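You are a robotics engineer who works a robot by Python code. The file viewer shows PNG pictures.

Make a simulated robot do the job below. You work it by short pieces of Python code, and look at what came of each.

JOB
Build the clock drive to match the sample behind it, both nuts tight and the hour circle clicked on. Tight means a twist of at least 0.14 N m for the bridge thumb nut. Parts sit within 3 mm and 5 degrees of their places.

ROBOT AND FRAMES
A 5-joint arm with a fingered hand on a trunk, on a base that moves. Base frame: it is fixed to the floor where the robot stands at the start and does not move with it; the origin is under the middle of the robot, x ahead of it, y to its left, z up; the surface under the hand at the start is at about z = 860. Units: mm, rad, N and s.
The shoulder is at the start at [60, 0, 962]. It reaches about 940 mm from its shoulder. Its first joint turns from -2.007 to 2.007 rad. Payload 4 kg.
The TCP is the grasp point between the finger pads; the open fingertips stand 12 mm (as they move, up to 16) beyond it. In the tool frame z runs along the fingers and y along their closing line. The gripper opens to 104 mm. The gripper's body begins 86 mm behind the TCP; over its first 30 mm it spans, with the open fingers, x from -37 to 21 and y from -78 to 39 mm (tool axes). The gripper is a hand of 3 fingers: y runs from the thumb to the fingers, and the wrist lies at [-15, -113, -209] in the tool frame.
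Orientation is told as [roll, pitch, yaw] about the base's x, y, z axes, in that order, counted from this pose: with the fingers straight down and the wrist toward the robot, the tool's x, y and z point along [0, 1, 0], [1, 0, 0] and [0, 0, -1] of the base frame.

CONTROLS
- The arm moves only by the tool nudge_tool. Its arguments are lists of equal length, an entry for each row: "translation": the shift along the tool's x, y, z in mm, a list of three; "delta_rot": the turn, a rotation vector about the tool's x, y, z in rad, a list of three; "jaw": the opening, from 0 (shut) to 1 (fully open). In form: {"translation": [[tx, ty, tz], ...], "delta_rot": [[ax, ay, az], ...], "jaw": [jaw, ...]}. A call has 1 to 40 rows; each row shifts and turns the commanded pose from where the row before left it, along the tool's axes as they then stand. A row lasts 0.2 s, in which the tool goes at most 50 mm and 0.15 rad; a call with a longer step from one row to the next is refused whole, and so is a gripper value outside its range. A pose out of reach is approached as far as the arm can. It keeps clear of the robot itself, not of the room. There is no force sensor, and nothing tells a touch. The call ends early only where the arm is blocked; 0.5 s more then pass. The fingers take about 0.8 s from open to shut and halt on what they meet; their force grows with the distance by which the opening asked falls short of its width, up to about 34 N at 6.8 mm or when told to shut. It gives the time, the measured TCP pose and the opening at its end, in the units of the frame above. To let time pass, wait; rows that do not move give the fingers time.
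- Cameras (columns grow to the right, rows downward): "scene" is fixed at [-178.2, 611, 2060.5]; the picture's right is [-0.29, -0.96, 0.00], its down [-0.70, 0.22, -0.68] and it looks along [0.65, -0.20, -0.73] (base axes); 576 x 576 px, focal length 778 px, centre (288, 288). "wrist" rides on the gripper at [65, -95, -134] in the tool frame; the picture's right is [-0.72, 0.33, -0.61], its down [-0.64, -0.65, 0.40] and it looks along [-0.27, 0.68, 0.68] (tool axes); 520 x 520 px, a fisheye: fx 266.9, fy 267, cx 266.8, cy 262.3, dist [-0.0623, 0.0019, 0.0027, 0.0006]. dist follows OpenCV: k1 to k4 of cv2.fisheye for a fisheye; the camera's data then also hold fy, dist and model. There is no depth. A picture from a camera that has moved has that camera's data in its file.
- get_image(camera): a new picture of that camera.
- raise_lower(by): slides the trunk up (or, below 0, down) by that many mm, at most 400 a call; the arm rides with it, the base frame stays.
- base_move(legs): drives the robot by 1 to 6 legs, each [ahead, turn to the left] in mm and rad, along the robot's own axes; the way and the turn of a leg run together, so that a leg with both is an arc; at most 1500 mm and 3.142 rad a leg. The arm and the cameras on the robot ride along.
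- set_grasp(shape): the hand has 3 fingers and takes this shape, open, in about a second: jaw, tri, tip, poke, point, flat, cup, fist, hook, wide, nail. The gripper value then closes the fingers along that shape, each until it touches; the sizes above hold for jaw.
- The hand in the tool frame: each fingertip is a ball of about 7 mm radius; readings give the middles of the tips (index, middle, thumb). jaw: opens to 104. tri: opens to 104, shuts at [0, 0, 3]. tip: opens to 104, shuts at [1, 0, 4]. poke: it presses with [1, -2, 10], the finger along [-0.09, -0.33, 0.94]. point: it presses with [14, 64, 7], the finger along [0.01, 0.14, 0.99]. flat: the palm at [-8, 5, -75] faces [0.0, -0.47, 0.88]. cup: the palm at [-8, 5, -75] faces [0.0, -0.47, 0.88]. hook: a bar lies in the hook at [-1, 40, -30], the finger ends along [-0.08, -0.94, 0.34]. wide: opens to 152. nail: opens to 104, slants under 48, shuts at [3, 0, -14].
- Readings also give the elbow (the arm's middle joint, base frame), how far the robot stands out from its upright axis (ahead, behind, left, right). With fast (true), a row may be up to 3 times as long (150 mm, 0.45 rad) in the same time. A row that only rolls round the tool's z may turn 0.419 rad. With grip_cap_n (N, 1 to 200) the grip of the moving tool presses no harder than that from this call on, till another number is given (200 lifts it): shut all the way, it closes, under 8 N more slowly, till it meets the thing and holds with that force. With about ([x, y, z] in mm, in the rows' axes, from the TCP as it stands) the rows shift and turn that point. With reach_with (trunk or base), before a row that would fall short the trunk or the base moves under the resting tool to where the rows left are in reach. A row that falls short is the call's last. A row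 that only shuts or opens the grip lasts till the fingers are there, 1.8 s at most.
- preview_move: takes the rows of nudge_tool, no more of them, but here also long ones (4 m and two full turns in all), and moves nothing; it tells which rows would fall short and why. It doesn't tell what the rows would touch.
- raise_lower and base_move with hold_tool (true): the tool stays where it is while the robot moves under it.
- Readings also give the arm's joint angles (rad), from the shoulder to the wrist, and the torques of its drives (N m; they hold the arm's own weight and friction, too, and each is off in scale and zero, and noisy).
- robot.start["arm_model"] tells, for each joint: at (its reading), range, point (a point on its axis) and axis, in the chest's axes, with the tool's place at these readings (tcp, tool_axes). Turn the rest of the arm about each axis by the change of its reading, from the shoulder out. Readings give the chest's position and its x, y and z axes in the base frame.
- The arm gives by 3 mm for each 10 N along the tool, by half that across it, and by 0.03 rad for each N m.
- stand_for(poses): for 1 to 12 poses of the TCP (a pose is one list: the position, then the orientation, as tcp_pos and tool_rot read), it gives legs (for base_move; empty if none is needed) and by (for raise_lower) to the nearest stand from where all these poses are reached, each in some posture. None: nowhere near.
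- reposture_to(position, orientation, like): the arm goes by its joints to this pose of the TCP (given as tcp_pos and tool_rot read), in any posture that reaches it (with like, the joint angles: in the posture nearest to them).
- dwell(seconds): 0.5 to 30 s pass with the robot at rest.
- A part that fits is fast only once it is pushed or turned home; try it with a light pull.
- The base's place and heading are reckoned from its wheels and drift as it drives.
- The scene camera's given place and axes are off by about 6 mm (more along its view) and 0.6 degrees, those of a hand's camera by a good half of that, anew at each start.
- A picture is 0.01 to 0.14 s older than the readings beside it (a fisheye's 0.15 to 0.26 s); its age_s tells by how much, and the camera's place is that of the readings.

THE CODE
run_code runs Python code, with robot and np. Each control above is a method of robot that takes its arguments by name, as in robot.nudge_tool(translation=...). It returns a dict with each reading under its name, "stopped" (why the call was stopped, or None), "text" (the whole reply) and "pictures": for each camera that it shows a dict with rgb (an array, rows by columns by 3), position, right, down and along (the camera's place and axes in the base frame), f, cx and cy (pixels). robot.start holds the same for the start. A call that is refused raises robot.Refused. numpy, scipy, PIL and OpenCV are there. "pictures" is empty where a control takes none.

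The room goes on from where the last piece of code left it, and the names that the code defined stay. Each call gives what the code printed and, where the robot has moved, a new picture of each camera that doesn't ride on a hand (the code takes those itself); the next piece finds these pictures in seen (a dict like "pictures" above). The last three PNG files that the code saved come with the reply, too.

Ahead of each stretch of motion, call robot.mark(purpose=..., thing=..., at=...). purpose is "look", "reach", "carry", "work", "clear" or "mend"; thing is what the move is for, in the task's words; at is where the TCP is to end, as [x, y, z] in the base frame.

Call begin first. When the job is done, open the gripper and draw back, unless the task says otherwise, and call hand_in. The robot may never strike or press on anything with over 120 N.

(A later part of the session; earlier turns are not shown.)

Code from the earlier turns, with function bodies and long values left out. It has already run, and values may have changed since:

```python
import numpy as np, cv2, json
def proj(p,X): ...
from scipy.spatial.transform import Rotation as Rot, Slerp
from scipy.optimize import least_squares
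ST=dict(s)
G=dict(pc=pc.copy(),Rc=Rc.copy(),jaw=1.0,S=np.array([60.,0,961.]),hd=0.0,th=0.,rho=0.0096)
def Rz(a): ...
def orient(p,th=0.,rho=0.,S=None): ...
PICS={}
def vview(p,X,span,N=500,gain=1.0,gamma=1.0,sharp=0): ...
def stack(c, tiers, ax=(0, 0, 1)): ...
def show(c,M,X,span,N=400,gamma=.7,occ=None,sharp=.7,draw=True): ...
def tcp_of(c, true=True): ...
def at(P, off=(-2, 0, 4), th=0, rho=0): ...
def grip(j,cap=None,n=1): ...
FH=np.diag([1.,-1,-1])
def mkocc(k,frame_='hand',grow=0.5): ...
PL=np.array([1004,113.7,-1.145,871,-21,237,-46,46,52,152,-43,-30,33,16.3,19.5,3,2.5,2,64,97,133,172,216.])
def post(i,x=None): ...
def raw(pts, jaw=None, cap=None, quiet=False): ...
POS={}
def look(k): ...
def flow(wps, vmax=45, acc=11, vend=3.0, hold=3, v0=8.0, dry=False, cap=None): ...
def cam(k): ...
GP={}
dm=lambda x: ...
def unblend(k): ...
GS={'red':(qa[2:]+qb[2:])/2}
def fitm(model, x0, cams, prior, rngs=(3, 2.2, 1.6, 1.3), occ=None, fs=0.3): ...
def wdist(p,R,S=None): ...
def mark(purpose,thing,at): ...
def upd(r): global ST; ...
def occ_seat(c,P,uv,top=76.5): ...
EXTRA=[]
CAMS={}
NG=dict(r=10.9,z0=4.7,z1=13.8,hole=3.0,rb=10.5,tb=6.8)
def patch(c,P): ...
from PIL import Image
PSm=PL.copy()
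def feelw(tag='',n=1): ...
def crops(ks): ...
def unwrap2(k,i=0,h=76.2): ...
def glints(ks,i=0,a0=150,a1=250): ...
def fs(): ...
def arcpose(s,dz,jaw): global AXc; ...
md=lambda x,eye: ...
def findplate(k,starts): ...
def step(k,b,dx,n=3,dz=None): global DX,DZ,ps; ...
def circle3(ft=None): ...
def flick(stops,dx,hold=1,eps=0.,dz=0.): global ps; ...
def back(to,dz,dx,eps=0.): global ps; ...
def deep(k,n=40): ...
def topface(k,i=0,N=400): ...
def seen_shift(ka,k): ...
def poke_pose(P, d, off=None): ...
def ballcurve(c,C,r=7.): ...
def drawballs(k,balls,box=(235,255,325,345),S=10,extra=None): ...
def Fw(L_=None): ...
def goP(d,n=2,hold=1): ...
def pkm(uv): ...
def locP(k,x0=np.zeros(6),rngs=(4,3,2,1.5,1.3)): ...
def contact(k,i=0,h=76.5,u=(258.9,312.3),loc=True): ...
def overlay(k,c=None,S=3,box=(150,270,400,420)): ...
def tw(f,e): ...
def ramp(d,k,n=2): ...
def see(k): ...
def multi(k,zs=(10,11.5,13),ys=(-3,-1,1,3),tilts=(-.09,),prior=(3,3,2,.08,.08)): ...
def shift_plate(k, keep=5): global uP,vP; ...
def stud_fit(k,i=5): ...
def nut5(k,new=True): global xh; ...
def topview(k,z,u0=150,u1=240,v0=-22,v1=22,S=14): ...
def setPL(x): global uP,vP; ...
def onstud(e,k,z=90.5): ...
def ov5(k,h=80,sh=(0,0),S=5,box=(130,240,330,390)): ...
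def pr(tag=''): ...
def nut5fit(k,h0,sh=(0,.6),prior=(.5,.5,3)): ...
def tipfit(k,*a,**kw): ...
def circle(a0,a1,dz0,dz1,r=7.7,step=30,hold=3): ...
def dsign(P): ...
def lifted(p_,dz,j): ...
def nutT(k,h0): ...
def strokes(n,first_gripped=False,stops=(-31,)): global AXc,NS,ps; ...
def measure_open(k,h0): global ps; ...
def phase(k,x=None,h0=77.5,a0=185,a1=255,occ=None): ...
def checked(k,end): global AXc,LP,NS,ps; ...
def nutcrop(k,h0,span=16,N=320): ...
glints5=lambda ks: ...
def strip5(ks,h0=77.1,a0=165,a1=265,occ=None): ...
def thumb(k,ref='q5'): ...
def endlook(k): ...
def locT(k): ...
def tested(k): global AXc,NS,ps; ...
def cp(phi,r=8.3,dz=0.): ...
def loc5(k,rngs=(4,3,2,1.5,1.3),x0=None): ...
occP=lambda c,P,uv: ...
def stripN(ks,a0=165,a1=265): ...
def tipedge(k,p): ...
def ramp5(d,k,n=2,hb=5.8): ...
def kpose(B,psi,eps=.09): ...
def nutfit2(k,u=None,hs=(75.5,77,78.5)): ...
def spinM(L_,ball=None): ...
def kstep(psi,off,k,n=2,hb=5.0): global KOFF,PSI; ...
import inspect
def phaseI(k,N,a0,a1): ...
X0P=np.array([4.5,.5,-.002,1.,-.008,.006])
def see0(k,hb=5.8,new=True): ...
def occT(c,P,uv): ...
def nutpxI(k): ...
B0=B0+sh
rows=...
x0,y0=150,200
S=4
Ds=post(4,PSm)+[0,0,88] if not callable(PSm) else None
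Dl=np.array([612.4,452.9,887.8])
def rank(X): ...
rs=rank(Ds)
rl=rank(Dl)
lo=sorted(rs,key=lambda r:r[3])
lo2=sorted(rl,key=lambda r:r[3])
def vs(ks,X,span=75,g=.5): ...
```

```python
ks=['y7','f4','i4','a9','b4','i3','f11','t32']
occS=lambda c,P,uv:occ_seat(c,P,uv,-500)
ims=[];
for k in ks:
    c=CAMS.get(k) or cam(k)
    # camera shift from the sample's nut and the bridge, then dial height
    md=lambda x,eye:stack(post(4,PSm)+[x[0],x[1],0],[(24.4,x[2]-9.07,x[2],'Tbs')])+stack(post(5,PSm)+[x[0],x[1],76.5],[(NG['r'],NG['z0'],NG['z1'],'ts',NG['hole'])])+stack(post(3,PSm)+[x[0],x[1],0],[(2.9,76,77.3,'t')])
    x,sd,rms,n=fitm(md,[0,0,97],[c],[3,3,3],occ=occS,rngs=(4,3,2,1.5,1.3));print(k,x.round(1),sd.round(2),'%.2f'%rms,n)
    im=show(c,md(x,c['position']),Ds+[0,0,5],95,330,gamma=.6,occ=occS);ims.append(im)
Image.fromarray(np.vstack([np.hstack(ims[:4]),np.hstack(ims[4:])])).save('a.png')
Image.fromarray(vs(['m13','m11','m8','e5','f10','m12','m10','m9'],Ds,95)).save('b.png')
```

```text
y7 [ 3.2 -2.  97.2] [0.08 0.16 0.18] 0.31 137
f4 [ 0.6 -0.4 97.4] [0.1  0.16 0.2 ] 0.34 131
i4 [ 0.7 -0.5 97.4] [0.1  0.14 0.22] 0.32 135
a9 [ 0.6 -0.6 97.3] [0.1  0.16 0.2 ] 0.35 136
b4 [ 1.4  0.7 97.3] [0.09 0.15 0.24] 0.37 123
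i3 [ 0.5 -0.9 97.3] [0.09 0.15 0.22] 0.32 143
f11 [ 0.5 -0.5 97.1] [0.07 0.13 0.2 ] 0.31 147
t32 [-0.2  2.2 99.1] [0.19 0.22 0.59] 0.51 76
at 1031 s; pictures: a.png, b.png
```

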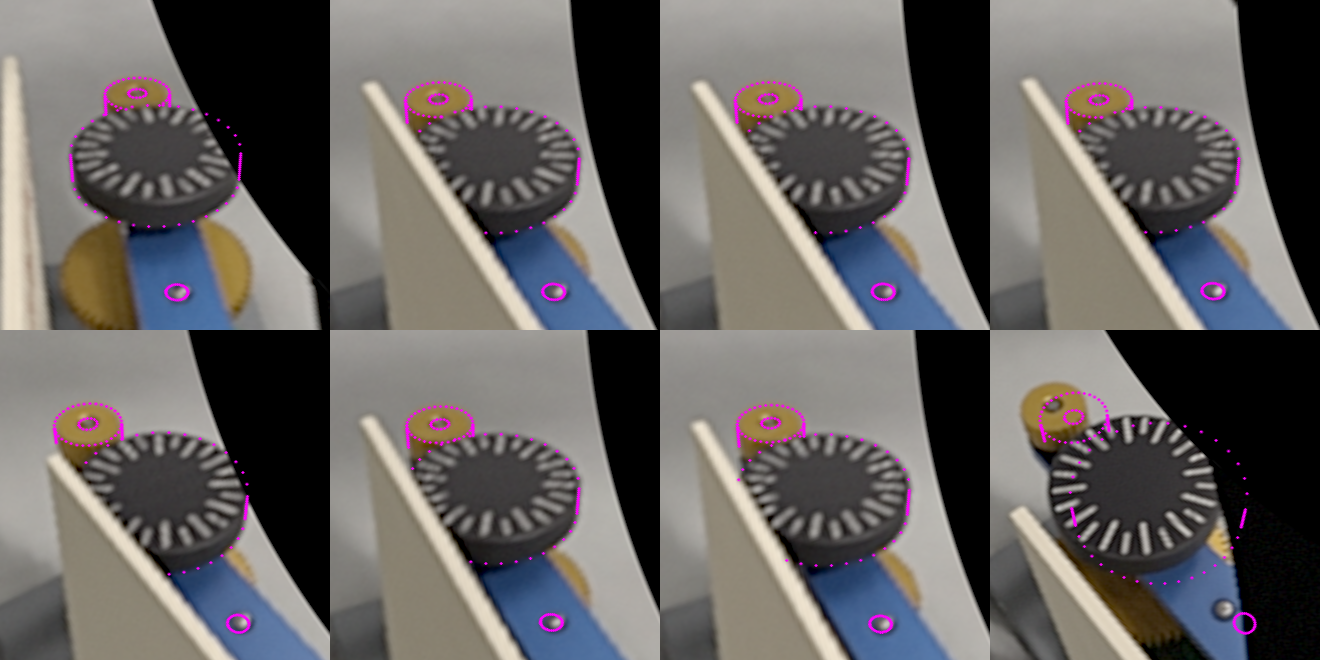

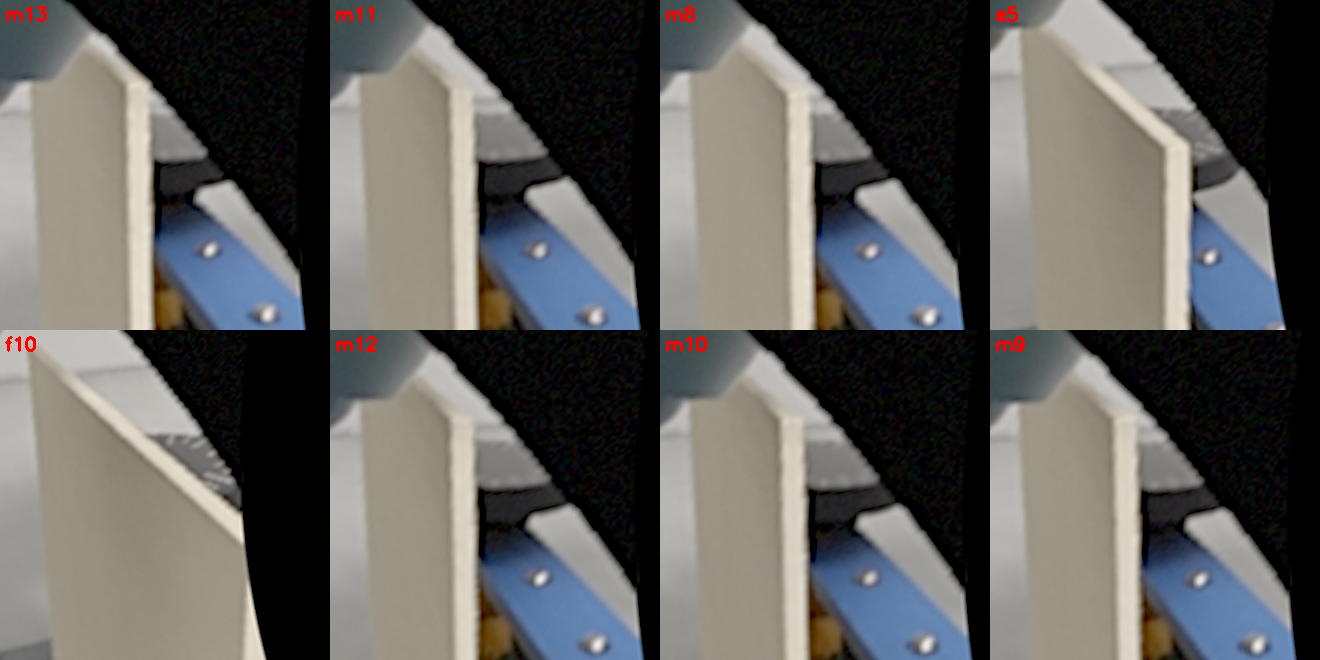

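```python
for k,p in PICS.items():
    s=p.get('st')
    if s and 30<s['gripper_width']<80 and 'Rc' in p: print(k,s['time_s'],s['gripper_width'],s['fingertips'],np.round(p['pc'],1),'eps %.3f'%np.arcsin(p['Rc'][2,1]))
print(GS if not callable(GS) else '');print(GP);print(FH);print(EXTRA[:6])
```

```text
v4 10.8 74.6 [[6.1, 42.4, 4.4], [-11.4, 42.3, 3.9], [-1.1, -41.4, 4.3]] [ 705.  335. 1030.] eps 0.000
v5 13.6 72.8 [[6.0, 43.8, 3.9], [-10.9, 44.3, 3.8], [0.4, -44.2, 3.5]] [ 706.2  336.1 1033.2] eps -0.000
f1 142.3 32.5 [[6.3, 23.5, 3.9], [-10.6, 22.5, 4.4], [-0.3, -23.7, 2.3]] [675.2 681.3 896.2] eps 0.000
g1 169.6 32.8 [[5.6, 22.5, 3.4], [-10.6, 23.5, 4.0], [-0.3, -23.4, 2.8]] [689.2 438.5 897.3] eps 0.000
h1 190.1 33.6 [[5.6, 23.9, 3.6], [-11.0, 24.0, 3.1], [0.1, -24.8, 3.0]] [676.5 604.2 897.2] eps 0.000
p1_ 278.4 33.9 [[6.1, 24.3, 3.8], [-10.7, 23.3, 3.8], [-0.3, -25.9, 3.0]] [770.9 343.4 930.8] eps 0.080
q4 759.0 33.0 [[0.6, 22.5, 4.1], [-8.1, -4.0, -47.0], [-0.5, -24.3, 2.5]] [1089.6  -69.2  966.3] eps 0.060
q6 793.8 31.8 [[0.2, 22.3, 3.7], [-8.8, -4.7, -47.0], [0.1, -23.2, 3.1]] [1089.3  -68.9  966.4] eps 0.060
t0 568.1 31.5 [[6.3, 22.9, 3.9], [-11.1, 22.6, 3.4], [0.2, -24.5, 2.9]] [991.8 117.5 963. ] eps -0.000
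t2 336.5 47.3 [[0.6, 30.9, 4.1], [-9.1, -3.0, -46.4], [-0.1, -32.8, 2.5]] [630.5 595.4 965. ] eps 0.000
t3 338.0 47.3 [[0.6, 30.9, 4.1], [-9.1, -3.0, -46.4], [-0.1, -32.8, 2.5]] [631.3 599.1 965. ] eps -0.000
t4 339.2 47.3 [[0.6, 30.9, 4.1], [-9.1, -3.0, -46.4], [-0.1, -32.8, 2.5]] [713.5 694.3 965.3] eps -0.000
t5 341.5 46.2 [[0.1, 29.5, 5.0], [-9.1, -3.0, -46.4], [0.1, -31.0, 3.3]] [762.  588.2 891.7] eps 0.030
w0 721.2 37.5 [[6.0, 26.6, 4.1], [-10.6, 26.0, 4.1], [0.4, -27.6, 2.7]] [599.5 580.4 902.1] eps 0.090
y7 398.4 38.6 [[0.8, 24.9, 3.6], [-9.5, -3.5, -47.6], [0.2, -26.2, 3.6]] [1033.5   39.7 1005.5] eps 0.062
n2 405.5 34.5 [[6.2, 24.2, 3.9], [-11.1, 23.9, 4.4], [0.1, -24.5, 2.3]] [543.5 350.4 883.1] eps 0.000
n10 422.5 30.5 [[5.8, 23.1, 3.9], [-11.4, 22.0, 4.9], [0.2, -23.9, 3.2]] [1000.6  113.2  967.6] eps 0.080
n11 427.8 30.2 [[5.8, 23.1, 3.9], [-11.4, 22.0, 4.9], [-2.5, -24.3, 3.0]] [1022.5   99.8  967.6] eps 0.080
n12 433.7 31.3 [[5.8, 23.1, 3.9], [-11.4, 22.0, 4.9], [-2.5, -24.3, 3.0]] [1022.5   99.8  967. ] eps 0.080
n13 439.2 32.4 [[5.8, 23.1, 3.9], [-11.4, 22.0, 4.9], [-2.9, -24.0, 2.6]] [1022.4  102.   967. ] eps 0.080
n14 439.2 32.4 [[5.8, 23.1, 3.9], [-11.4, 22.0, 4.9], [-2.9, -24.0, 2.6]] [1022.4  102.   967. ] eps 0.080
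n15 442.6 31.0 [[5.8, 23.1, 3.9], [-11.4, 22.0, 4.9], [-0.4, -24.2, 2.7]] [1048.7  114.2  967. ] eps 0.080
n16 444.2 30.6 [[5.8, 23.1, 3.9], [-11.4, 22.0, 4.9], [-0.4, -24.2, 2.7]] [1019.2   93.4  967.2] eps 0.080
n17 446.3 30.6 [[5.8, 23.1, 3.9], [-11.4, 22.0, 4.9], [-0.4, -24.2, 2.7]] [990.  117.5 963.8] eps -0.000
o12 516.0 33.3 [[-0.5, 22.8, 4.0], [-9.1, -3.8, -46.7], [-0.9, -24.2, 3.1]] [993.  114.7 965.1] eps -0.000
o13 531.8 31.3 [[1.0, 22.8, 3.5], [-9.2, -4.0, -47.0], [-0.6, -22.4, 2.6]] [993.  114.7 964.6] eps -0.000
o14 547.5 32.5 [[0.0, 23.1, 3.8], [-8.9, -3.9, -48.7], [-0.5, -23.3, 3.0]] [993.  114.7 964.6] eps -0.000
o15 563.2 34.4 [[-1.0, 22.4, 3.3], [-9.2, -4.1, -46.5], [0.1, -23.2, 3.6]] [993.  114.7 963.9] eps -0.000
u21 577.5 31.1 [[-0.1, 23.0, 4.2], [-9.2, -3.9, -46.6], [0.4, -24.2, 3.0]] [988.7 112.2 964.3] eps -0.000
u22 587.7 31.1 [[0.0, 22.7, 4.2], [-8.1, -4.0, -46.7], [-0.2, -23.0, 2.5]] [988.6 112.2 964.3] eps -0.000
u30 602.1 31.9 [[0.4, 22.8, 4.1], [-8.6, -4.5, -47.0], [0.3, -24.2, 2.4]] [989.2 113.1 963.5] eps -0.000
u37 619.7 32.2 [[-0.2, 22.3, 4.4], [-9.3, -3.3, -47.2], [0.6, -24.7, 2.8]] [989.2 113.1 963.5] eps -0.000
u50 654.7 51.3 [[9.2, 32.8, 3.7], [-9.4, 32.8, 3.1], [0.5, -33.5, 2.9]] [974.9 104.9 984.6] eps 0.000
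q7 840.9 33.7 [[0.5, 21.9, 2.8], [-9.5, -4.1, -47.1], [0.2, -23.6, 2.6]] [1089.   -67.8  965.4] eps 0.060
q8 895.4 30.2 [[-0.2, 22.8, 4.6], [-9.4, -4.2, -46.6], [1.1, -24.1, 4.3]] [1088.8  -67.   964.2] eps 0.060
q9 901.7 31.3 [[-0.5, 22.6, 4.2], [-8.8, -4.5, -48.6], [-0.4, -23.8, 4.0]] [1088.3  -67.   964.2] eps 0.060
q10 908.3 32.4 [[0.1, 22.6, 4.2], [-8.0, -4.2, -47.7], [0.4, -23.6, 2.9]] [1088.3  -67.   964.1] eps 0.060
q11 914.8 33.8 [[-1.1, 22.6, 3.4], [-8.7, -4.1, -48.1], [0.5, -24.0, 2.8]] [1088.3  -67.   964. ] eps 0.060
q12 921.7 31.3 [[-0.8, 21.9, 4.4], [-8.1, -3.9, -47.2], [0.2, -23.6, 3.5]] [1088.3  -67.   963.9] eps 0.060
q14 934.6 30.4 [[0.2, 22.9, 3.6], [-9.2, -4.1, -47.1], [0.3, -24.1, 2.9]] [1088.2  -67.8  963.4] eps 0.060
q16 958.2 30.5 [[-0.6, 22.7, 3.3], [-8.9, -3.8, -46.5], [0.1, -23.7, 3.1]] [1088.3  -67.1  963.2] eps 0.060
{'red': array([24.11, 24.52,  4.53,  9.12,  2.75]), 'green': array([27.16, 27.39,  4.7 ,  8.19,  2.88]), 'gold': array([30.5 , 30.73,  5.5 ,  8.83,  6.32, 41.68,  2.81])}
{'white': array([686.66, 518.15,  21.17, 885.23,   8.99, 897.28]), 'red': array([676.81, 681.11,  23.97, 885.3 ,   8.66, 897.3 ]), 'green': array([691.08, 436.62,  26.91, 885.29,   8.41, 897.11]), 'gold': array([678.17, 601.87,  30.24, 885.24,   8.72, 901.19,   5.88, 920.16]), 'dial': array([612.41, 452.92,  24.41, 878.74, 887.81]), 'nut1': array([602.97, 582.2 ,  10.52, 883.58,   2.99]), 'nut2': array([547.24, 351.71,  10.63, 883.27,   3.16])}
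[[ 1.  0.  0.]
 [ 0. -1.  0.]
 [ 0.  0. -1.]]
[]
at 1031 s; pictures: none, as the robot has not moved
```

```python
def marks(c,C,yaw=0):
    a=np.radians(np.arange(0,360,1.));out=[]
    for rr,nn in (((18.5,22.5),24),((14.5,16.5),12)):
        r=np.linspace(*rr,6);A,R_=np.meshgrid(a+yaw,r);X=C+np.c_[(R_*np.cos(A)).ravel(),(R_*np.sin(A)).ravel(),0*A.ravel()]
        im=patch(c,X).reshape(6,360,3).sum(2).mean(0);uv=proj(c,X[:360]);ok=~occS(c,X[-360:],proj(c,X[-360:]))&(uv[:,1]<516)
        g=(im-im[ok].mean())*ok;F=(g*np.exp(1j*nn*a)).sum()/ok.sum();out+=[round(np.degrees(np.angle(F))/nn%(360/nn),1),round(abs(F),1)]
    return out
for k in ['y7','f4','i4','a9','b4','i3','f11']:
    c=CAMS.get(k) or cam(k)
    md=lambda x,eye:stack(post(4,PSm)+[x[0],x[1],0],[(24.4,97.3-9.07,97.3,'Tbs')])
    x,sd,rms,n=fitm(md,[0.6,-.5],[c],[3,3],occ=occS,rngs=(4,3,2,1.5,1.3));print(k,'sample marks vs plate axis',marks(c,post(4,PSm)+[x[0],x[1],97.3],PSm[2]))
for k in ['e1','e2','g1','g2','w0','w3','a5']:
    c=cam(k)
    x,sd,rms,n=fitm(lambda x,eye:dm([x[0],x[1],*GP['dial'][2:]]),GP['dial'][:2],[c],[3,3],occ=occS,rngs=(4,3,2,1.5,1.3));print(k,x.round(1),'%.2f'%rms,'loose marks vs x',marks(c,np.r_[x,887.8]))
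print(np.degrees(PL[2]),np.degrees(PSm[2]))
```

```text
y7 sample marks vs plate axis [np.float64(0.6), np.float64(32.1), np.float64(0.7), np.float64(32.9)]
f4 sample marks vs plate axis [np.float64(0.8), np.float64(31.3), np.float64(0.8), np.float64(29.9)]
i4 sample marks vs plate axis [np.float64(0.8), np.float64(32.6), np.float64(0.8), np.float64(29.7)]
a9 sample marks vs plate axis [np.float64(0.8), np.float64(32.5), np.float64(1.1), np.float64(30.0)]
b4 sample marks vs plate axis [np.float64(0.8), np.float64(39.2), np.float64(0.9), np.float64(37.0)]
i3 sample marks vs plate axis [np.float64(0.9), np.float64(29.6), np.float64(1.1), np.float64(29.8)]
f11 sample marks vs plate axis [np.float64(0.8), np.float64(35.0), np.float64(0.9), np.float64(33.1)]
e1 [612.4 453. ] 0.15 loose marks vs x [np.float64(3.3), np.float64(79.3), np.float64(3.4), np.float64(61.6)]
e2 [612.4 453. ] 0.16 loose marks vs x [np.float64(3.3), np.float64(79.8), np.float64(3.3), np.float64(63.1)]
g1 [612.4 452.9] 0.17 loose marks vs x [np.float64(3.3), np.float64(72.7), np.float64(3.2), np.float64(55.6)]
g2 [612.4 452.9] 0.21 loose marks vs x [np.float64(3.2), np.float64(71.1), np.float64(3.3), np.float64(53.8)]
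w0 [609.2 452.1] 0.31 loose marks vs x [np.float64(3.7), np.float64(24.0), np.float64(3.7), np.float64(18.6)]
w3 [612.5 451.5] 0.47 loose marks vs x [np.float64(3.8), np.float64(22.0), np.float64(4.1), np.float64(16.8)]
a5 [612.1 452.1] 0.29 loose marks vs x [np.float64(3.1), np.float64(39.2), np.float64(3.0), np.float64(35.3)]
-61.129029083019745 -70.91676997542618
at 1031 s; pictures: none, as the robot has not moved
```

```python
D0=np.array([610.5,452.3,883.3]);DOFF=np.array([-1.8,1.2,3.3])
pg=at(D0,DOFF,0,0);pt=at(post(4)+[0,0,92.8],DOFF,0,0)
az=lambda R:np.degrees(np.arctan2(R[1,1],R[0,1]))
print(pg,pt,'yaw change',az(orient(pt))-az(orient(pg)),'wdist',wdist(pt,orient(pt)),wdist(pt+[0,0,35],orient(pt)))
mark('reach','hour circle',pg)
upd(robot.set_grasp(shape='jaw'));G['jaw']=1.
flow([[850,262,1008,.03,.03,.9],[655,425,955,0,0,.7],[*(pg+[3,-2,34]),0,0,.66],[*(pg+[0,0,22]),0,0,.66]],hold=4)
look('D0');unblend('D0');print(ST['fingertips'],ST['gripper_width'])
Image.fromarray(PICS['D0']['rgb']).resize((900,900),Image.BICUBIC).save('a.png')
```

```text
[608.35 452.55 886.6 ] [1074.23  -31.71  969.91] yaw change -57.26891291222818 wdist 674.2223932887404 677.3893316620362
t 1037.4 tcp [604.96, 452.28, 910.5] err [-3.4 -0.3  1.9] rot err [4. 2. 0.] w 69.8 chest z 1135.9 tq [0.68, -17.79, -0.38, -4.43, -0.11, -0.77, -0.05]
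[[5.9, 41.3, 3.7], [-11.4, 42.2, 4.8], [-0.1, -42.0, 2.6]] 69.8
at 1037 s; pictures: scene, a.png
```

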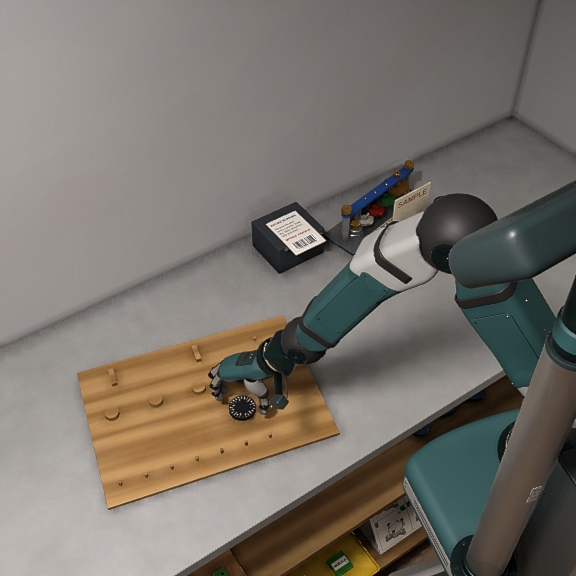

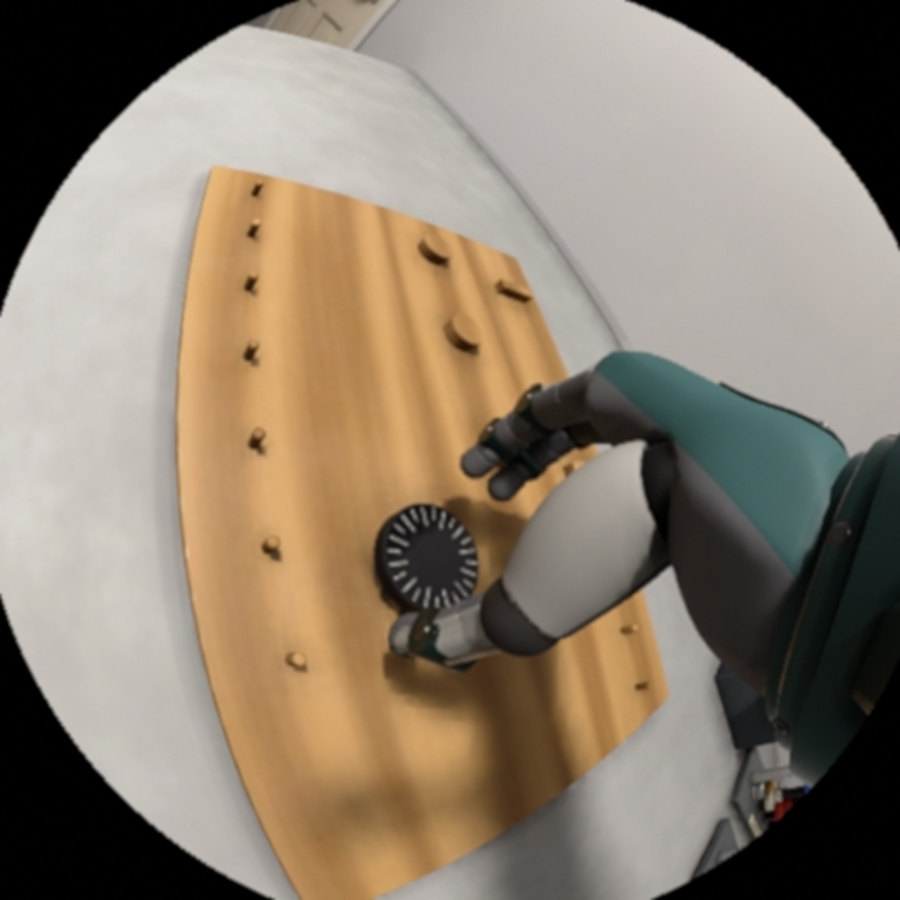

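```python
def see_dial(k,x0=(610,452,887.8),zs=3,draw='a.png',r=24.41):
    c=cam(k);occ=mkocc(k,'world',2)
    md=lambda x,eye:dm([x[0],x[1],r,x[2]-9.07,x[2]])
    x,sd,rms,n=fitm(md,x0,[c],[4,4,zs],occ=occ,rngs=(5,3,2,1.5,1.3));tp,tR=tcp_of(c)
    e=tR.T@(x-[0,0,4.53]-tp);print(k,'dial top',x.round(2),'sd',sd.round(2),'rms %.2f'%rms,n,'| mid in tool',e.round(2),'tcp',tp.round(1))
    if draw: Image.fromarray(show(c,md(x,None),x,100,700,gamma=.7,occ=occ)).save(draw)
    return x,e,tR
x,e,tR=see_dial('D0',zs=.01);x,e,tR=see_dial('D0')
print(marks(cam('D0'),x))
```

```text
D0 dial top [610.87 452.53 887.8 ] sd [0.12 0.09 0.01] rms 0.32 36 | mid in tool [-4.88  3.55 27.98] tcp [604.9 452.8 911.3]
D0 dial top [609.02 451.62 890.95] sd [0.58 0.29 0.93] rms 0.33 36 | mid in tool [-4.04  1.67 24.83] tcp [604.9 452.8 911.3]
[np.float64(3.4), np.float64(58.1), np.float64(3.4), np.float64(47.5)]
at 1037 s; pictures: a.png
```

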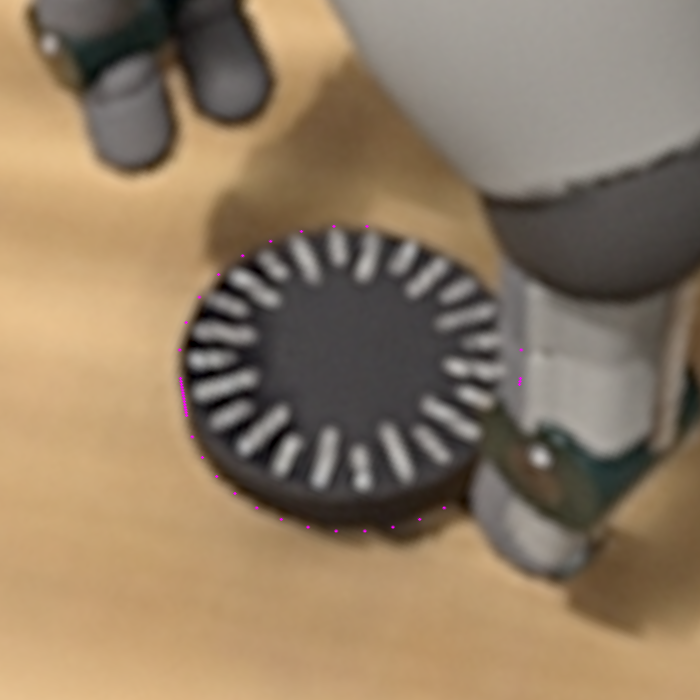

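```python
def rays(c,uv):
    K=np.array([[c['f'],0,c['cx']],[0,c.get('fy',c['f']),c['cy']],[0,0,1.]])
    n=cv2.fisheye.undistortPoints(np.asarray(uv,float).reshape(-1,1,2),K,np.array(c['dist'],float)).reshape(-1,2)
    return n[:,:1]*c['right']+n[:,1:]*c['down']+c['along']
MK=dict(r1=23.2,rl=14.3,rs=17.,w=1.6,sig=.9)
def marks_fit(c,C0,R0_=np.eye(3),yaw=0.,occ=None,prior=(5,5,5,.2,.05,.05),cal=False,mk=None,draw=None,rmax=22.6):
    # pose of the dial's top face from its white marks: centre, yaw, and two tilts (frame R0_)
    mk=dict(mk or MK);C0=np.array(C0,float);f=PICS[c['key']]['f32'].astype(float).sum(2)
    a=np.linspace(0,2*np.pi,60);q=proj(c,C0+(np.c_[np.cos(a),np.sin(a),0*a]*30)@R0_.T);u0,v0=np.floor(q.min(0)).astype(int);u1,v1=np.ceil(q.max(0)).astype(int);S=3
    U,V=np.meshgrid(u0+(np.arange((u1-u0)*S)-1)/S,v0+(np.arange((v1-v0)*S)-1)/S);D=rays(c,np.c_[U.ravel(),V.ravel()]);o=c['position'];obs=f[v0:v1,u0:u1]
    def geo(x):
        R=R0_@Rot.from_rotvec([x[4],x[5],0]).as_matrix()@Rz(x[3]);n=R[:,2];t=((x[:3]-o)@n)/(D@n);P=o+D*t[:,None];return P,(P-x[:3])@R,R
    def rend(x,m):
        P,L,R=geo(x);r=np.hypot(L[:,0],L[:,1]);an=np.arctan2(L[:,1],L[:,0]);i=np.round(an/(np.pi/12));d=np.abs(r*np.sin(an-i*np.pi/12));sg=lambda z:1/(1+np.exp(np.clip(-z/.09,-30,30)))
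        w=(sg(m['w']/2-d)*sg(m['r1']-r)*sg(r-np.where(i%2==0,m['rl'],m['rs']))).reshape(U.shape)
        return cv2.GaussianBlur(w,(0,0),m['sig']*S)[1::S,1::S],r.reshape(U.shape)[1::S,1::S],P.reshape(*U.shape,3)[1::S,1::S]
    x0=np.r_[C0,yaw,0,0];x=x0.copy();keys=['rl','rs','r1','sig'] if cal else ['sig']
    uu,vv=U[1::S,1::S],V[1::S,1::S]
    for extra in (1.2,.5,0,0):
        m=dict(mk);_,r,P=rend(x,m);ok=(r<(rmax-extra*1.5))&(r>9)
        if occ is not None: ok&=~occ(c,P.reshape(-1,3),np.c_[uu.ravel(),vv.ravel()]).reshape(ok.shape)
        ob=cv2.GaussianBlur(obs,(0,0),extra) if extra else obs;du,dv=(uu[ok]-uu[ok].mean())/30,(vv[ok]-vv[ok].mean())/30
        def res(y):
            m=dict(mk)
            if not extra: m.update(zip(keys,y[6:]))
            m['sig']=np.hypot(m['sig'],extra);w=rend(y[:6],m)[0][ok];A=np.c_[w,w*du,w*dv,w*du*du,w*dv*dv,w*du*dv,1+0*w,du,dv,du*du,dv*dv,du*dv];co=np.linalg.lstsq(A,ob[ok],rcond=None)[0];e=(A@co-ob[ok])/ob[ok].std()
            return np.r_[e,(y[:6]-x0)/np.array(prior)*.3]
        y0=np.r_[x,[] if extra else [mk[k_] for k_ in keys]]
        s=least_squares(res,y0,loss='soft_l1',f_scale=.4,x_scale=np.r_[1,1,1,.03,.03,.03,np.ones(len(y0)-6)*.3],max_nfev=25);x=s.x[:6]
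        if not extra: mk.update(zip(keys,s.x[6:]))
    rms=np.sqrt((s.fun[:-6]**2).mean());sd=np.sqrt(np.diag(np.linalg.inv(s.jac.T@s.jac)))[:6]*rms*2
    if draw:
        w=rend(x,mk)[0];A=np.hstack([obs/obs[ok].max()*255*np.where(ok,1,.6),w/w.max()*255*ok]);Image.fromarray(cv2.resize(np.clip(A,0,255).astype(np.uint8),None,fx=7,fy=7,interpolation=cv2.INTER_NEAREST)).save(draw)
    return x,sd,rms,mk,geo(x)[2]
for k in ['e1','g1','g2']:
    x,sd,rms,mk,R=marks_fit(cam(k),[612.4,452.93,887.81],yaw=np.radians(3.3),prior=(1,1,.001,.2,.001,.001),cal=True,rmax=23.3,draw='a.png');print(k,x.round(3),'%.2f'%rms,{a:round(b,2) for a,b in mk.items()})
```

```text
e1 [612.51 452.89 887.81   0.06   0.01   0.02] 0.17 {'r1': np.float64(23.12), 'rl': np.float64(14.04), 'rs': np.float64(17.03), 'w': 1.6, 'sig': np.float64(0.75)}
g1 [612.43 452.99 887.81   0.06   0.03  -0.01] 0.17 {'r1': np.float64(22.99), 'rl': np.float64(13.92), 'rs': np.float64(16.87), 'w': 1.6, 'sig': np.float64(0.71)}
g2 [612.44 453.05 887.81   0.06   0.02  -0.01] 0.17 {'r1': np.float64(22.94), 'rl': np.float64(13.94), 'rs': np.float64(16.88), 'w': 1.6, 'sig': np.float64(0.71)}
at 1037 s; pictures: a.png
```

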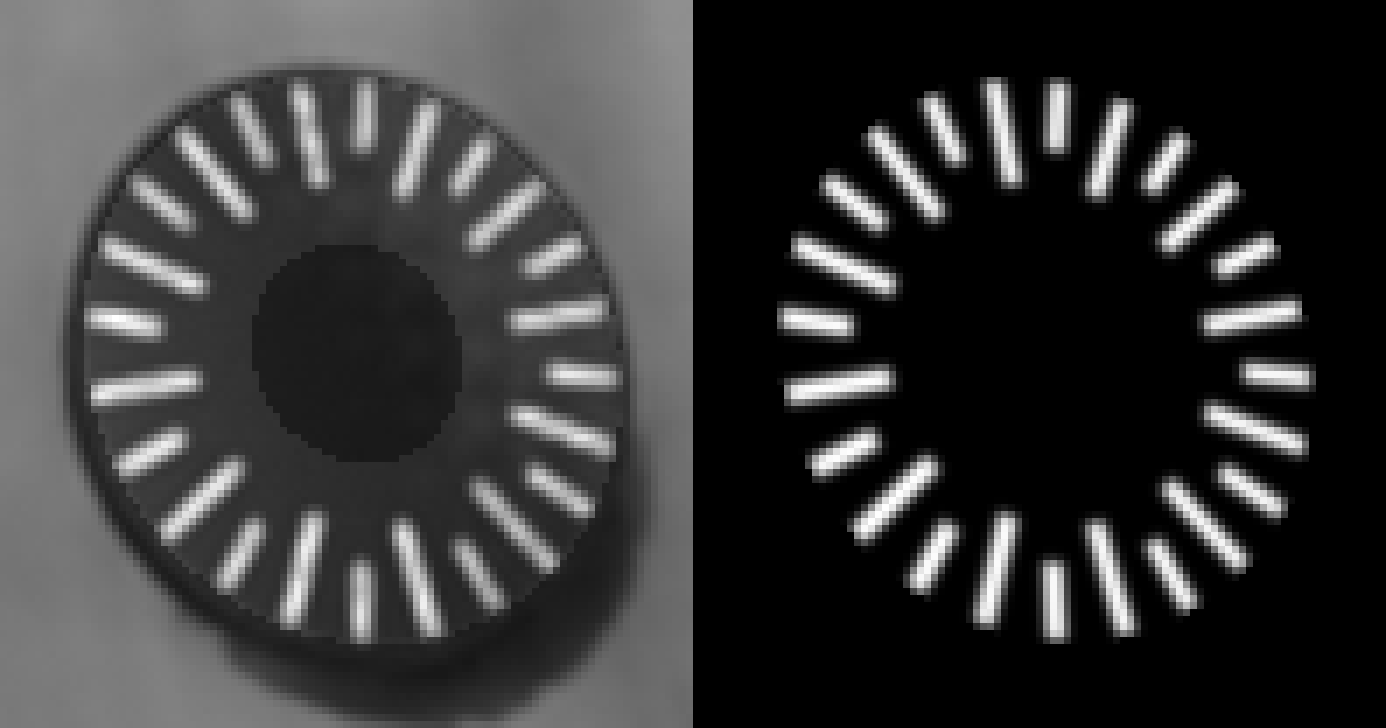

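```python
MK.update(r1=23.,rl=14.,rs=16.95,sig=.75)
def dial_m(k,C0,yaw,prior=(5,5,5,.2,.05,.05),c=None,draw='a.png'):
    c=c or cam(k);x,sd,rms,mk,R=marks_fit(c,C0,yaw=yaw,occ=mkocc(k,'world',2.5),prior=prior,draw=draw);tp,tR=tcp_of(c)
    e=tR.T@(x[:3]-R[:,2]*4.53-tp);ax=tR.T@R[:,2]
    print(k,'top',x[:3].round(2),'yaw %.1f'%np.degrees(x[3]),'tilt',np.degrees(x[4:6]).round(1),'sd',sd[:3].round(2),np.degrees(sd[3:]).round(1),'rms %.2f'%rms,'| mid in tool',e.round(2),'axis in tool',np.degrees(ax[:2]).round(1))
    return x,e,tR,R
x,e,tR,R=dial_m('D0',[610,452,889],np.radians(3.3))
x,e,tR,R=dial_m('D0',[610,452,889],np.radians(3.3),prior=(5,5,5,.2,1e-4,1e-4))
for k in ['w0','w3','a5','d1']: dial_m(k,[611,452,888.5],np.radians(3.3),prior=(5,5,5,.2,1e-4,1e-4),draw=None)
```

```text
D0 top [609.04 451.87 890.86] yaw 3.8 tilt [0.6 0.1] sd [0.41 0.11 0.54] [0.1 0.2 0.2] rms 0.27 | mid in tool [-3.86  1.91 24.91] axis in tool [-0.3 -0.3]
D0 top [609.02 451.85 890.91] yaw 3.6 tilt [0. 0.] sd [0.41 0.1  0.55] [0.1 0.  0. ] rms 0.27 | mid in tool [-3.89  1.84 24.86] axis in tool [0.2 0.1]
w0 top [607.83 452.82 889.5 ] yaw 3.5 tilt [0. 0.] sd [0.38 0.22 0.41] [0.1 0.  0. ] rms 0.22 | mid in tool [ -74.75 -102.59    3.93] axis in tool [-0.   5.4]
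Traceback (most recent call last):
  File "code434", line 9, in <module>
    for k in ['w0','w3','a5','d1']: dial_m(k,[611,452,888.5],np.radians(3.3),prior=(5,5,5,.2,1e-4,1e-4),draw=None)
                                    ~~~~~~^^^^^^^^^^^^^^^^^^^^^^^^^^^^^^^^^^^^^^^^^^^^^^^^^^^^^^^^^^^^^^^^^^^^^^^^
  File "code434", line 3, in dial_m
    c=c or cam(k);x,sd,rms,mk,R=marks_fit(c,C0,yaw=yaw,occ=mkocc(k,'world',2.5),prior=prior,draw=draw);tp,tR=tcp_of(c)
                                ~~~~~~~~~^^^^^^^^^^^^^^^^^^^^^^^^^^^^^^^^^^^^^^^^^^^^^^^^^^^^^^^^^^^^^
  File "code433", line 30, in marks_fit
    s=least_squares(res,y0,loss='soft_l1',f_scale=.4,x_scale=np.r_[1,1,1,.03,.03,.03,np.ones(len(y0)-6)*.3],max_nfev=25);x=s.x[:6]
  File "code433", line 27, in res
    m['sig']=np.hypot(m['sig'],extra);w=rend(y[:6],m)[0][ok];A=np.c_[w,w*du,w*dv,w*du*du,w*dv*dv,w*du*dv,1+0*w,du,dv,du*du,dv*dv,du*dv];co=np.linalg.lstsq(A,ob[ok],rcond=None)[0];e=(A@co-ob[ok])/ob[ok].std()
                                                                                                                                                             ~~^^^^
IndexError: boolean index did not match indexed array along axis 0; size of axis is 68 but size of corresponding boolean axis is 69
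at 1037 s; pictures: a.png
```

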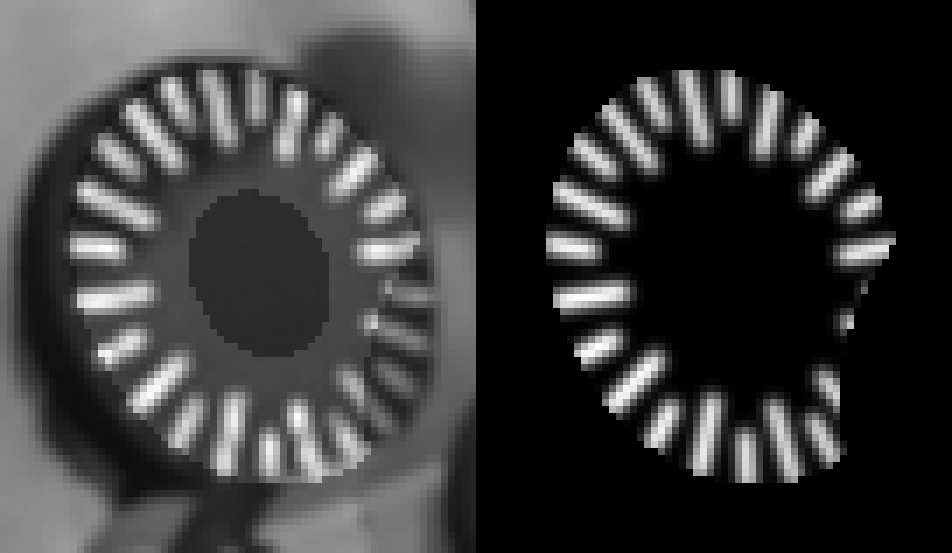

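```python
d=tR@np.array([-1.8,1.2,0]);p0=G['pc'].copy()
raw([p0+d*f+[0,0,-z] for f,z in ((.5,4),(.9,10),(1,16),(1,20),(1,22.2))]+[p0+d+[0,0,-22.2]]*3,jaw=.6)
look('D1');unblend('D1');feelw()
x,e,tR,R=dial_m('D1',x[:3],x[3],prior=(5,5,5,.2,1e-3,1e-3))
x0,y0=190,250;S=6
Image.fromarray(cv2.resize((255*(PICS['D1']['rgb'][y0:y0+140,x0:x0+140]/255.)**.6).astype(np.uint8),None,fx=S,fy=S,interpolation=cv2.INTER_CUBIC)).save('b.png')
```

```text
t 1039.1 tcp [607.88, 451.11, 888.1] err [-2.6 -1.2  1.7] rot err [3. 0. 2.] w 62.3 chest z 1135.9 tq [0.76, -18.71, -0.49, -3.86, -0.08, -0.86, -0.03]
 t 1039.1 F [0.  0.6 1.2] up -1.2 M 0.003 index [5.7, 37.6, 4.5] middle [-10.7, 39.1, 3.8] thumb [0.9, -38.9, 2.8] w 62.3 z 888.1
D1 top [609.87 451.61 889.47] yaw 3.8 tilt [0.4 0.1] sd [0.46 0.12 0.53] [0.1 0.2 0.1] rms 0.27 | mid in tool [-1.61  0.81  3.4 ] axis in tool [-0.2 -0.1]
at 1039 s; pictures: scene, a.png, b.png
```

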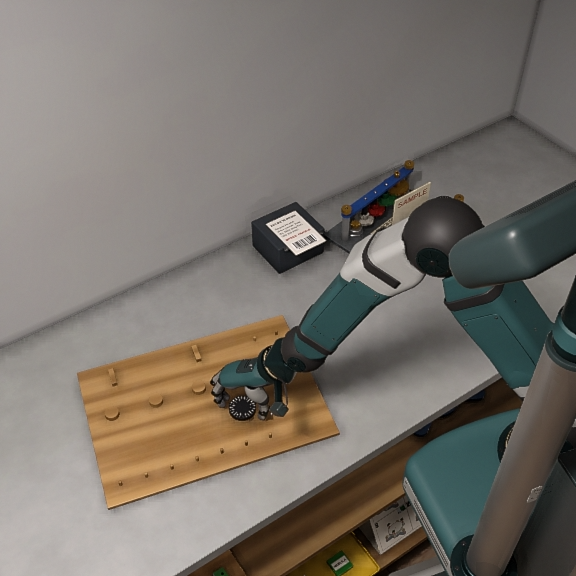

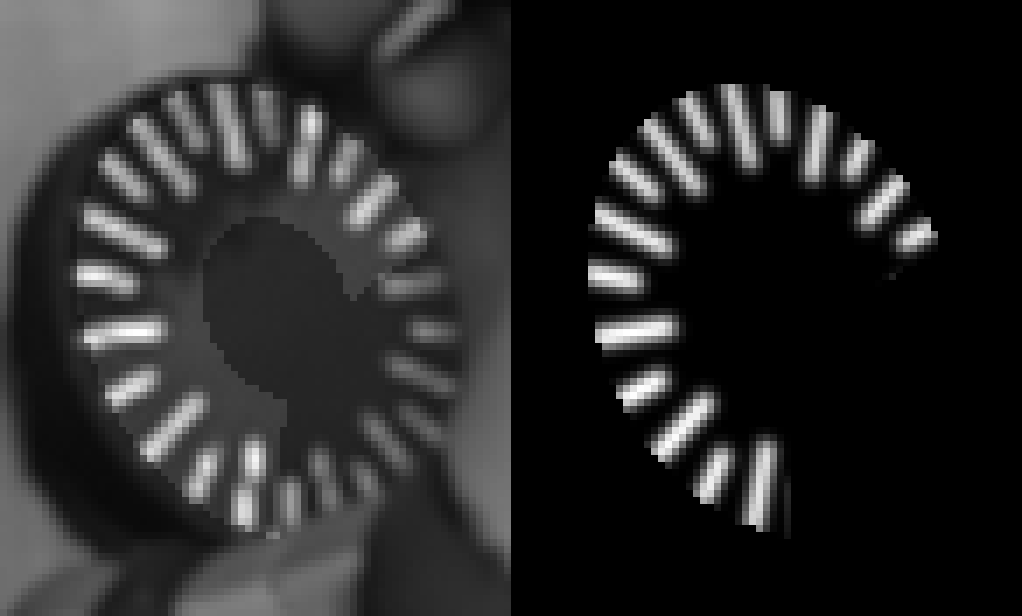

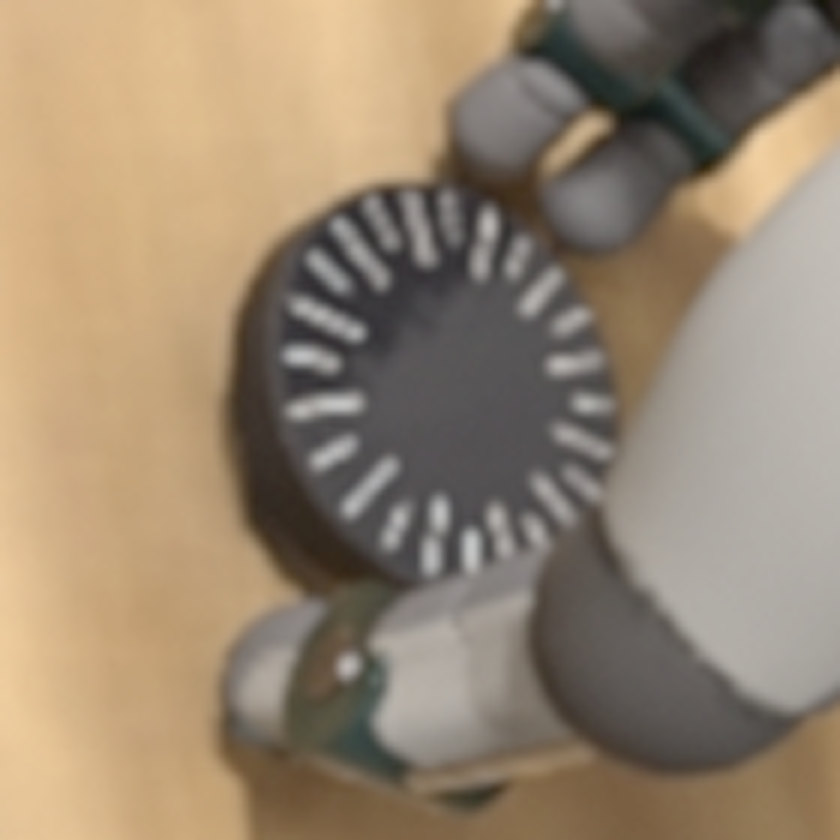

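```python
grip(.36,cap=9);raw([G['pc']]*3,quiet=True);feelw()
look('D2');unblend('D2')
x,e,tR,R=dial_m('D2',x[:3],x[3])
x0,y0=190,250;S=6
Image.fromarray(cv2.resize((255*(PICS['D2']['rgb'][y0:y0+140,x0:x0+140]/255.)**.6).astype(np.uint8),None,fx=S,fy=S,interpolation=cv2.INTER_CUBIC)).save('b.png')
```

```text
grip t 1040.4 w 43.7 [[5.8, 28.1, 3.6], [-10.8, 28.5, 3.0], [0.0, -30.3, 2.7]]
 t 1041.1 F [-0.2 -0.2 -0.6] up 0.6 M -0.000 index [5.8, 28.1, 3.6] middle [-11.2, 28.6, 3.5] thumb [0.0, -30.3, 2.7] w 43.2 z 888.2
D2 top [610.82 450.39 889.34] yaw 5.4 tilt [0.9 1.2] sd [0.49 0.14 0.56] [0.1 0.3 0.2] rms 0.25 | mid in tool [-2.95  0.39  3.64] axis in tool [-1.4  0.2]
at 1041 s; pictures: scene, a.png, b.png
```

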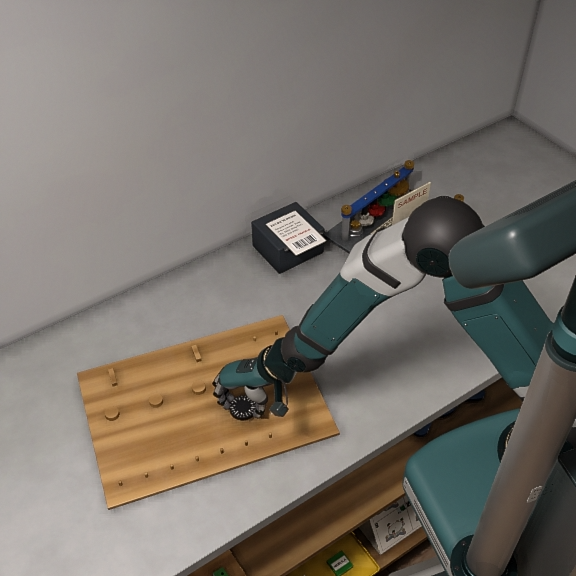

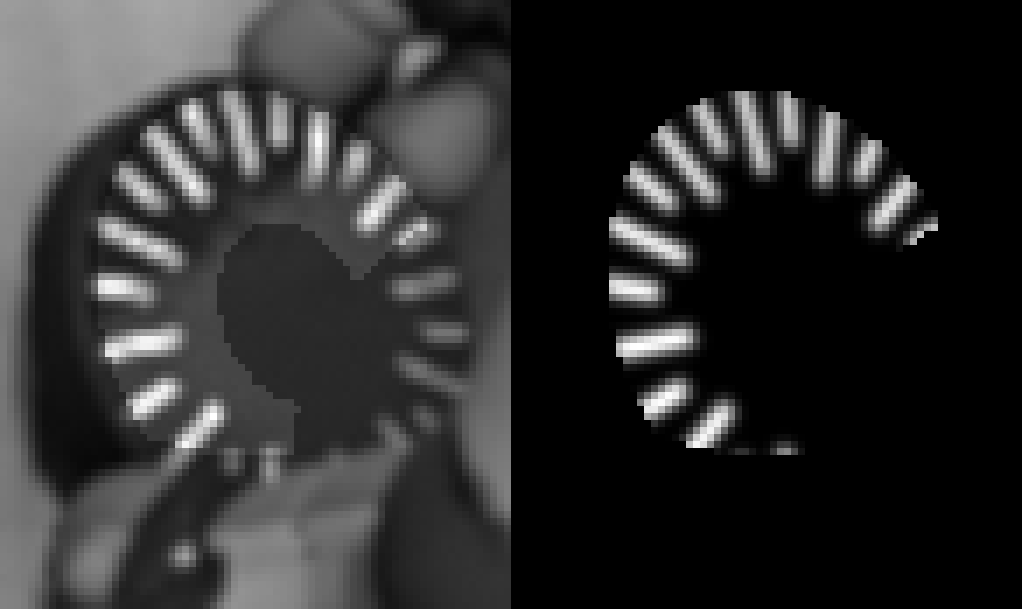

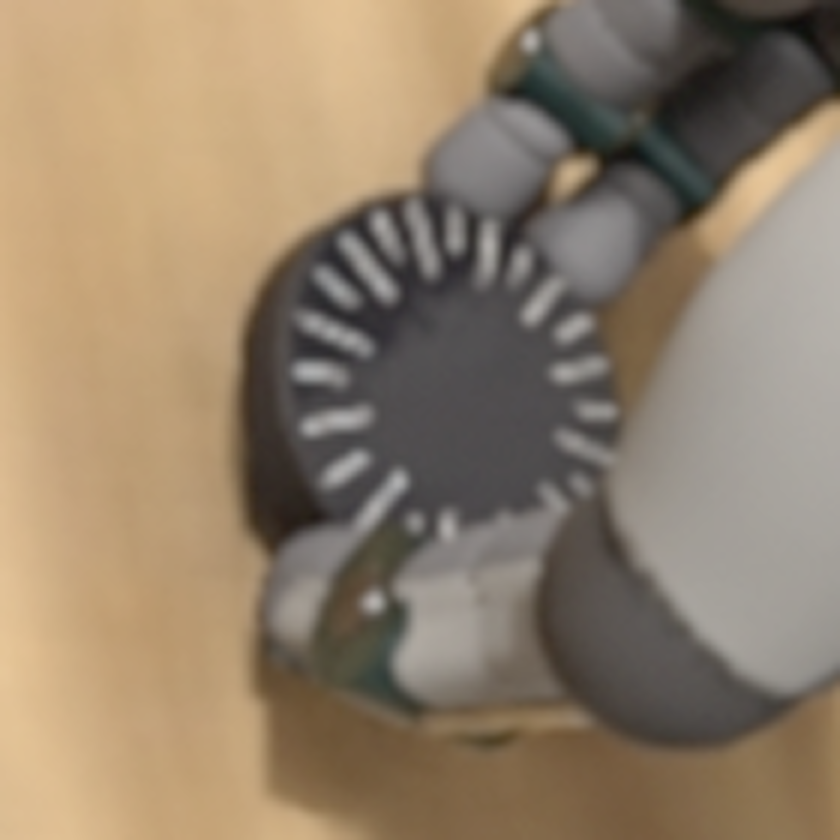

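```python
DOFF=np.array([-2.5,-.3,2.8])
pt=at(post(4)+[0,0,92.8],DOFF,0,0);ph=pt+[0,0,49]
mark('carry','hour circle',pt)
p0=G['pc'].copy();j=G['jaw']
raw([p0+[0,0,z] for z in (3,9,18)],quiet=True)
flow([[*(p0+[3,-2,40]),0,0,j],[*(p0+[70,-55,95]),0,0,j],[850,262,1012,0,0,j],[985,128,1024,0,0,j],[1055,18,1026,0,0,j],[*(ph+[-1.5,4,3]),0,0,j],[*ph,0,0,j]],v0=13,hold=4)
look('D3');unblend('D3');feelw()
Image.fromarray(PICS['D3']['rgb']).resize((1040,1040),Image.BICUBIC).save('a.png')
```

```text
t 1047.2 tcp [1075.44, -31.01, 1021.7] err [-0.4  0.2  3.3] rot err [-1. -4. -0.] w 43.8 chest z 1135.9 tq [0.85, -27.42, -0.4, -7.16, -0.1, -0.91, -0.04]
 t 1047.2 F [ 0.1 -0.3 -0.1] up 0.1 M -0.005 index [6.8, 27.7, 4.0] middle [-10.9, 29.2, 3.6] thumb [0.2, -29.5, 2.6] w 43.8 z 1021.7
at 1047 s; pictures: scene, a.png
```

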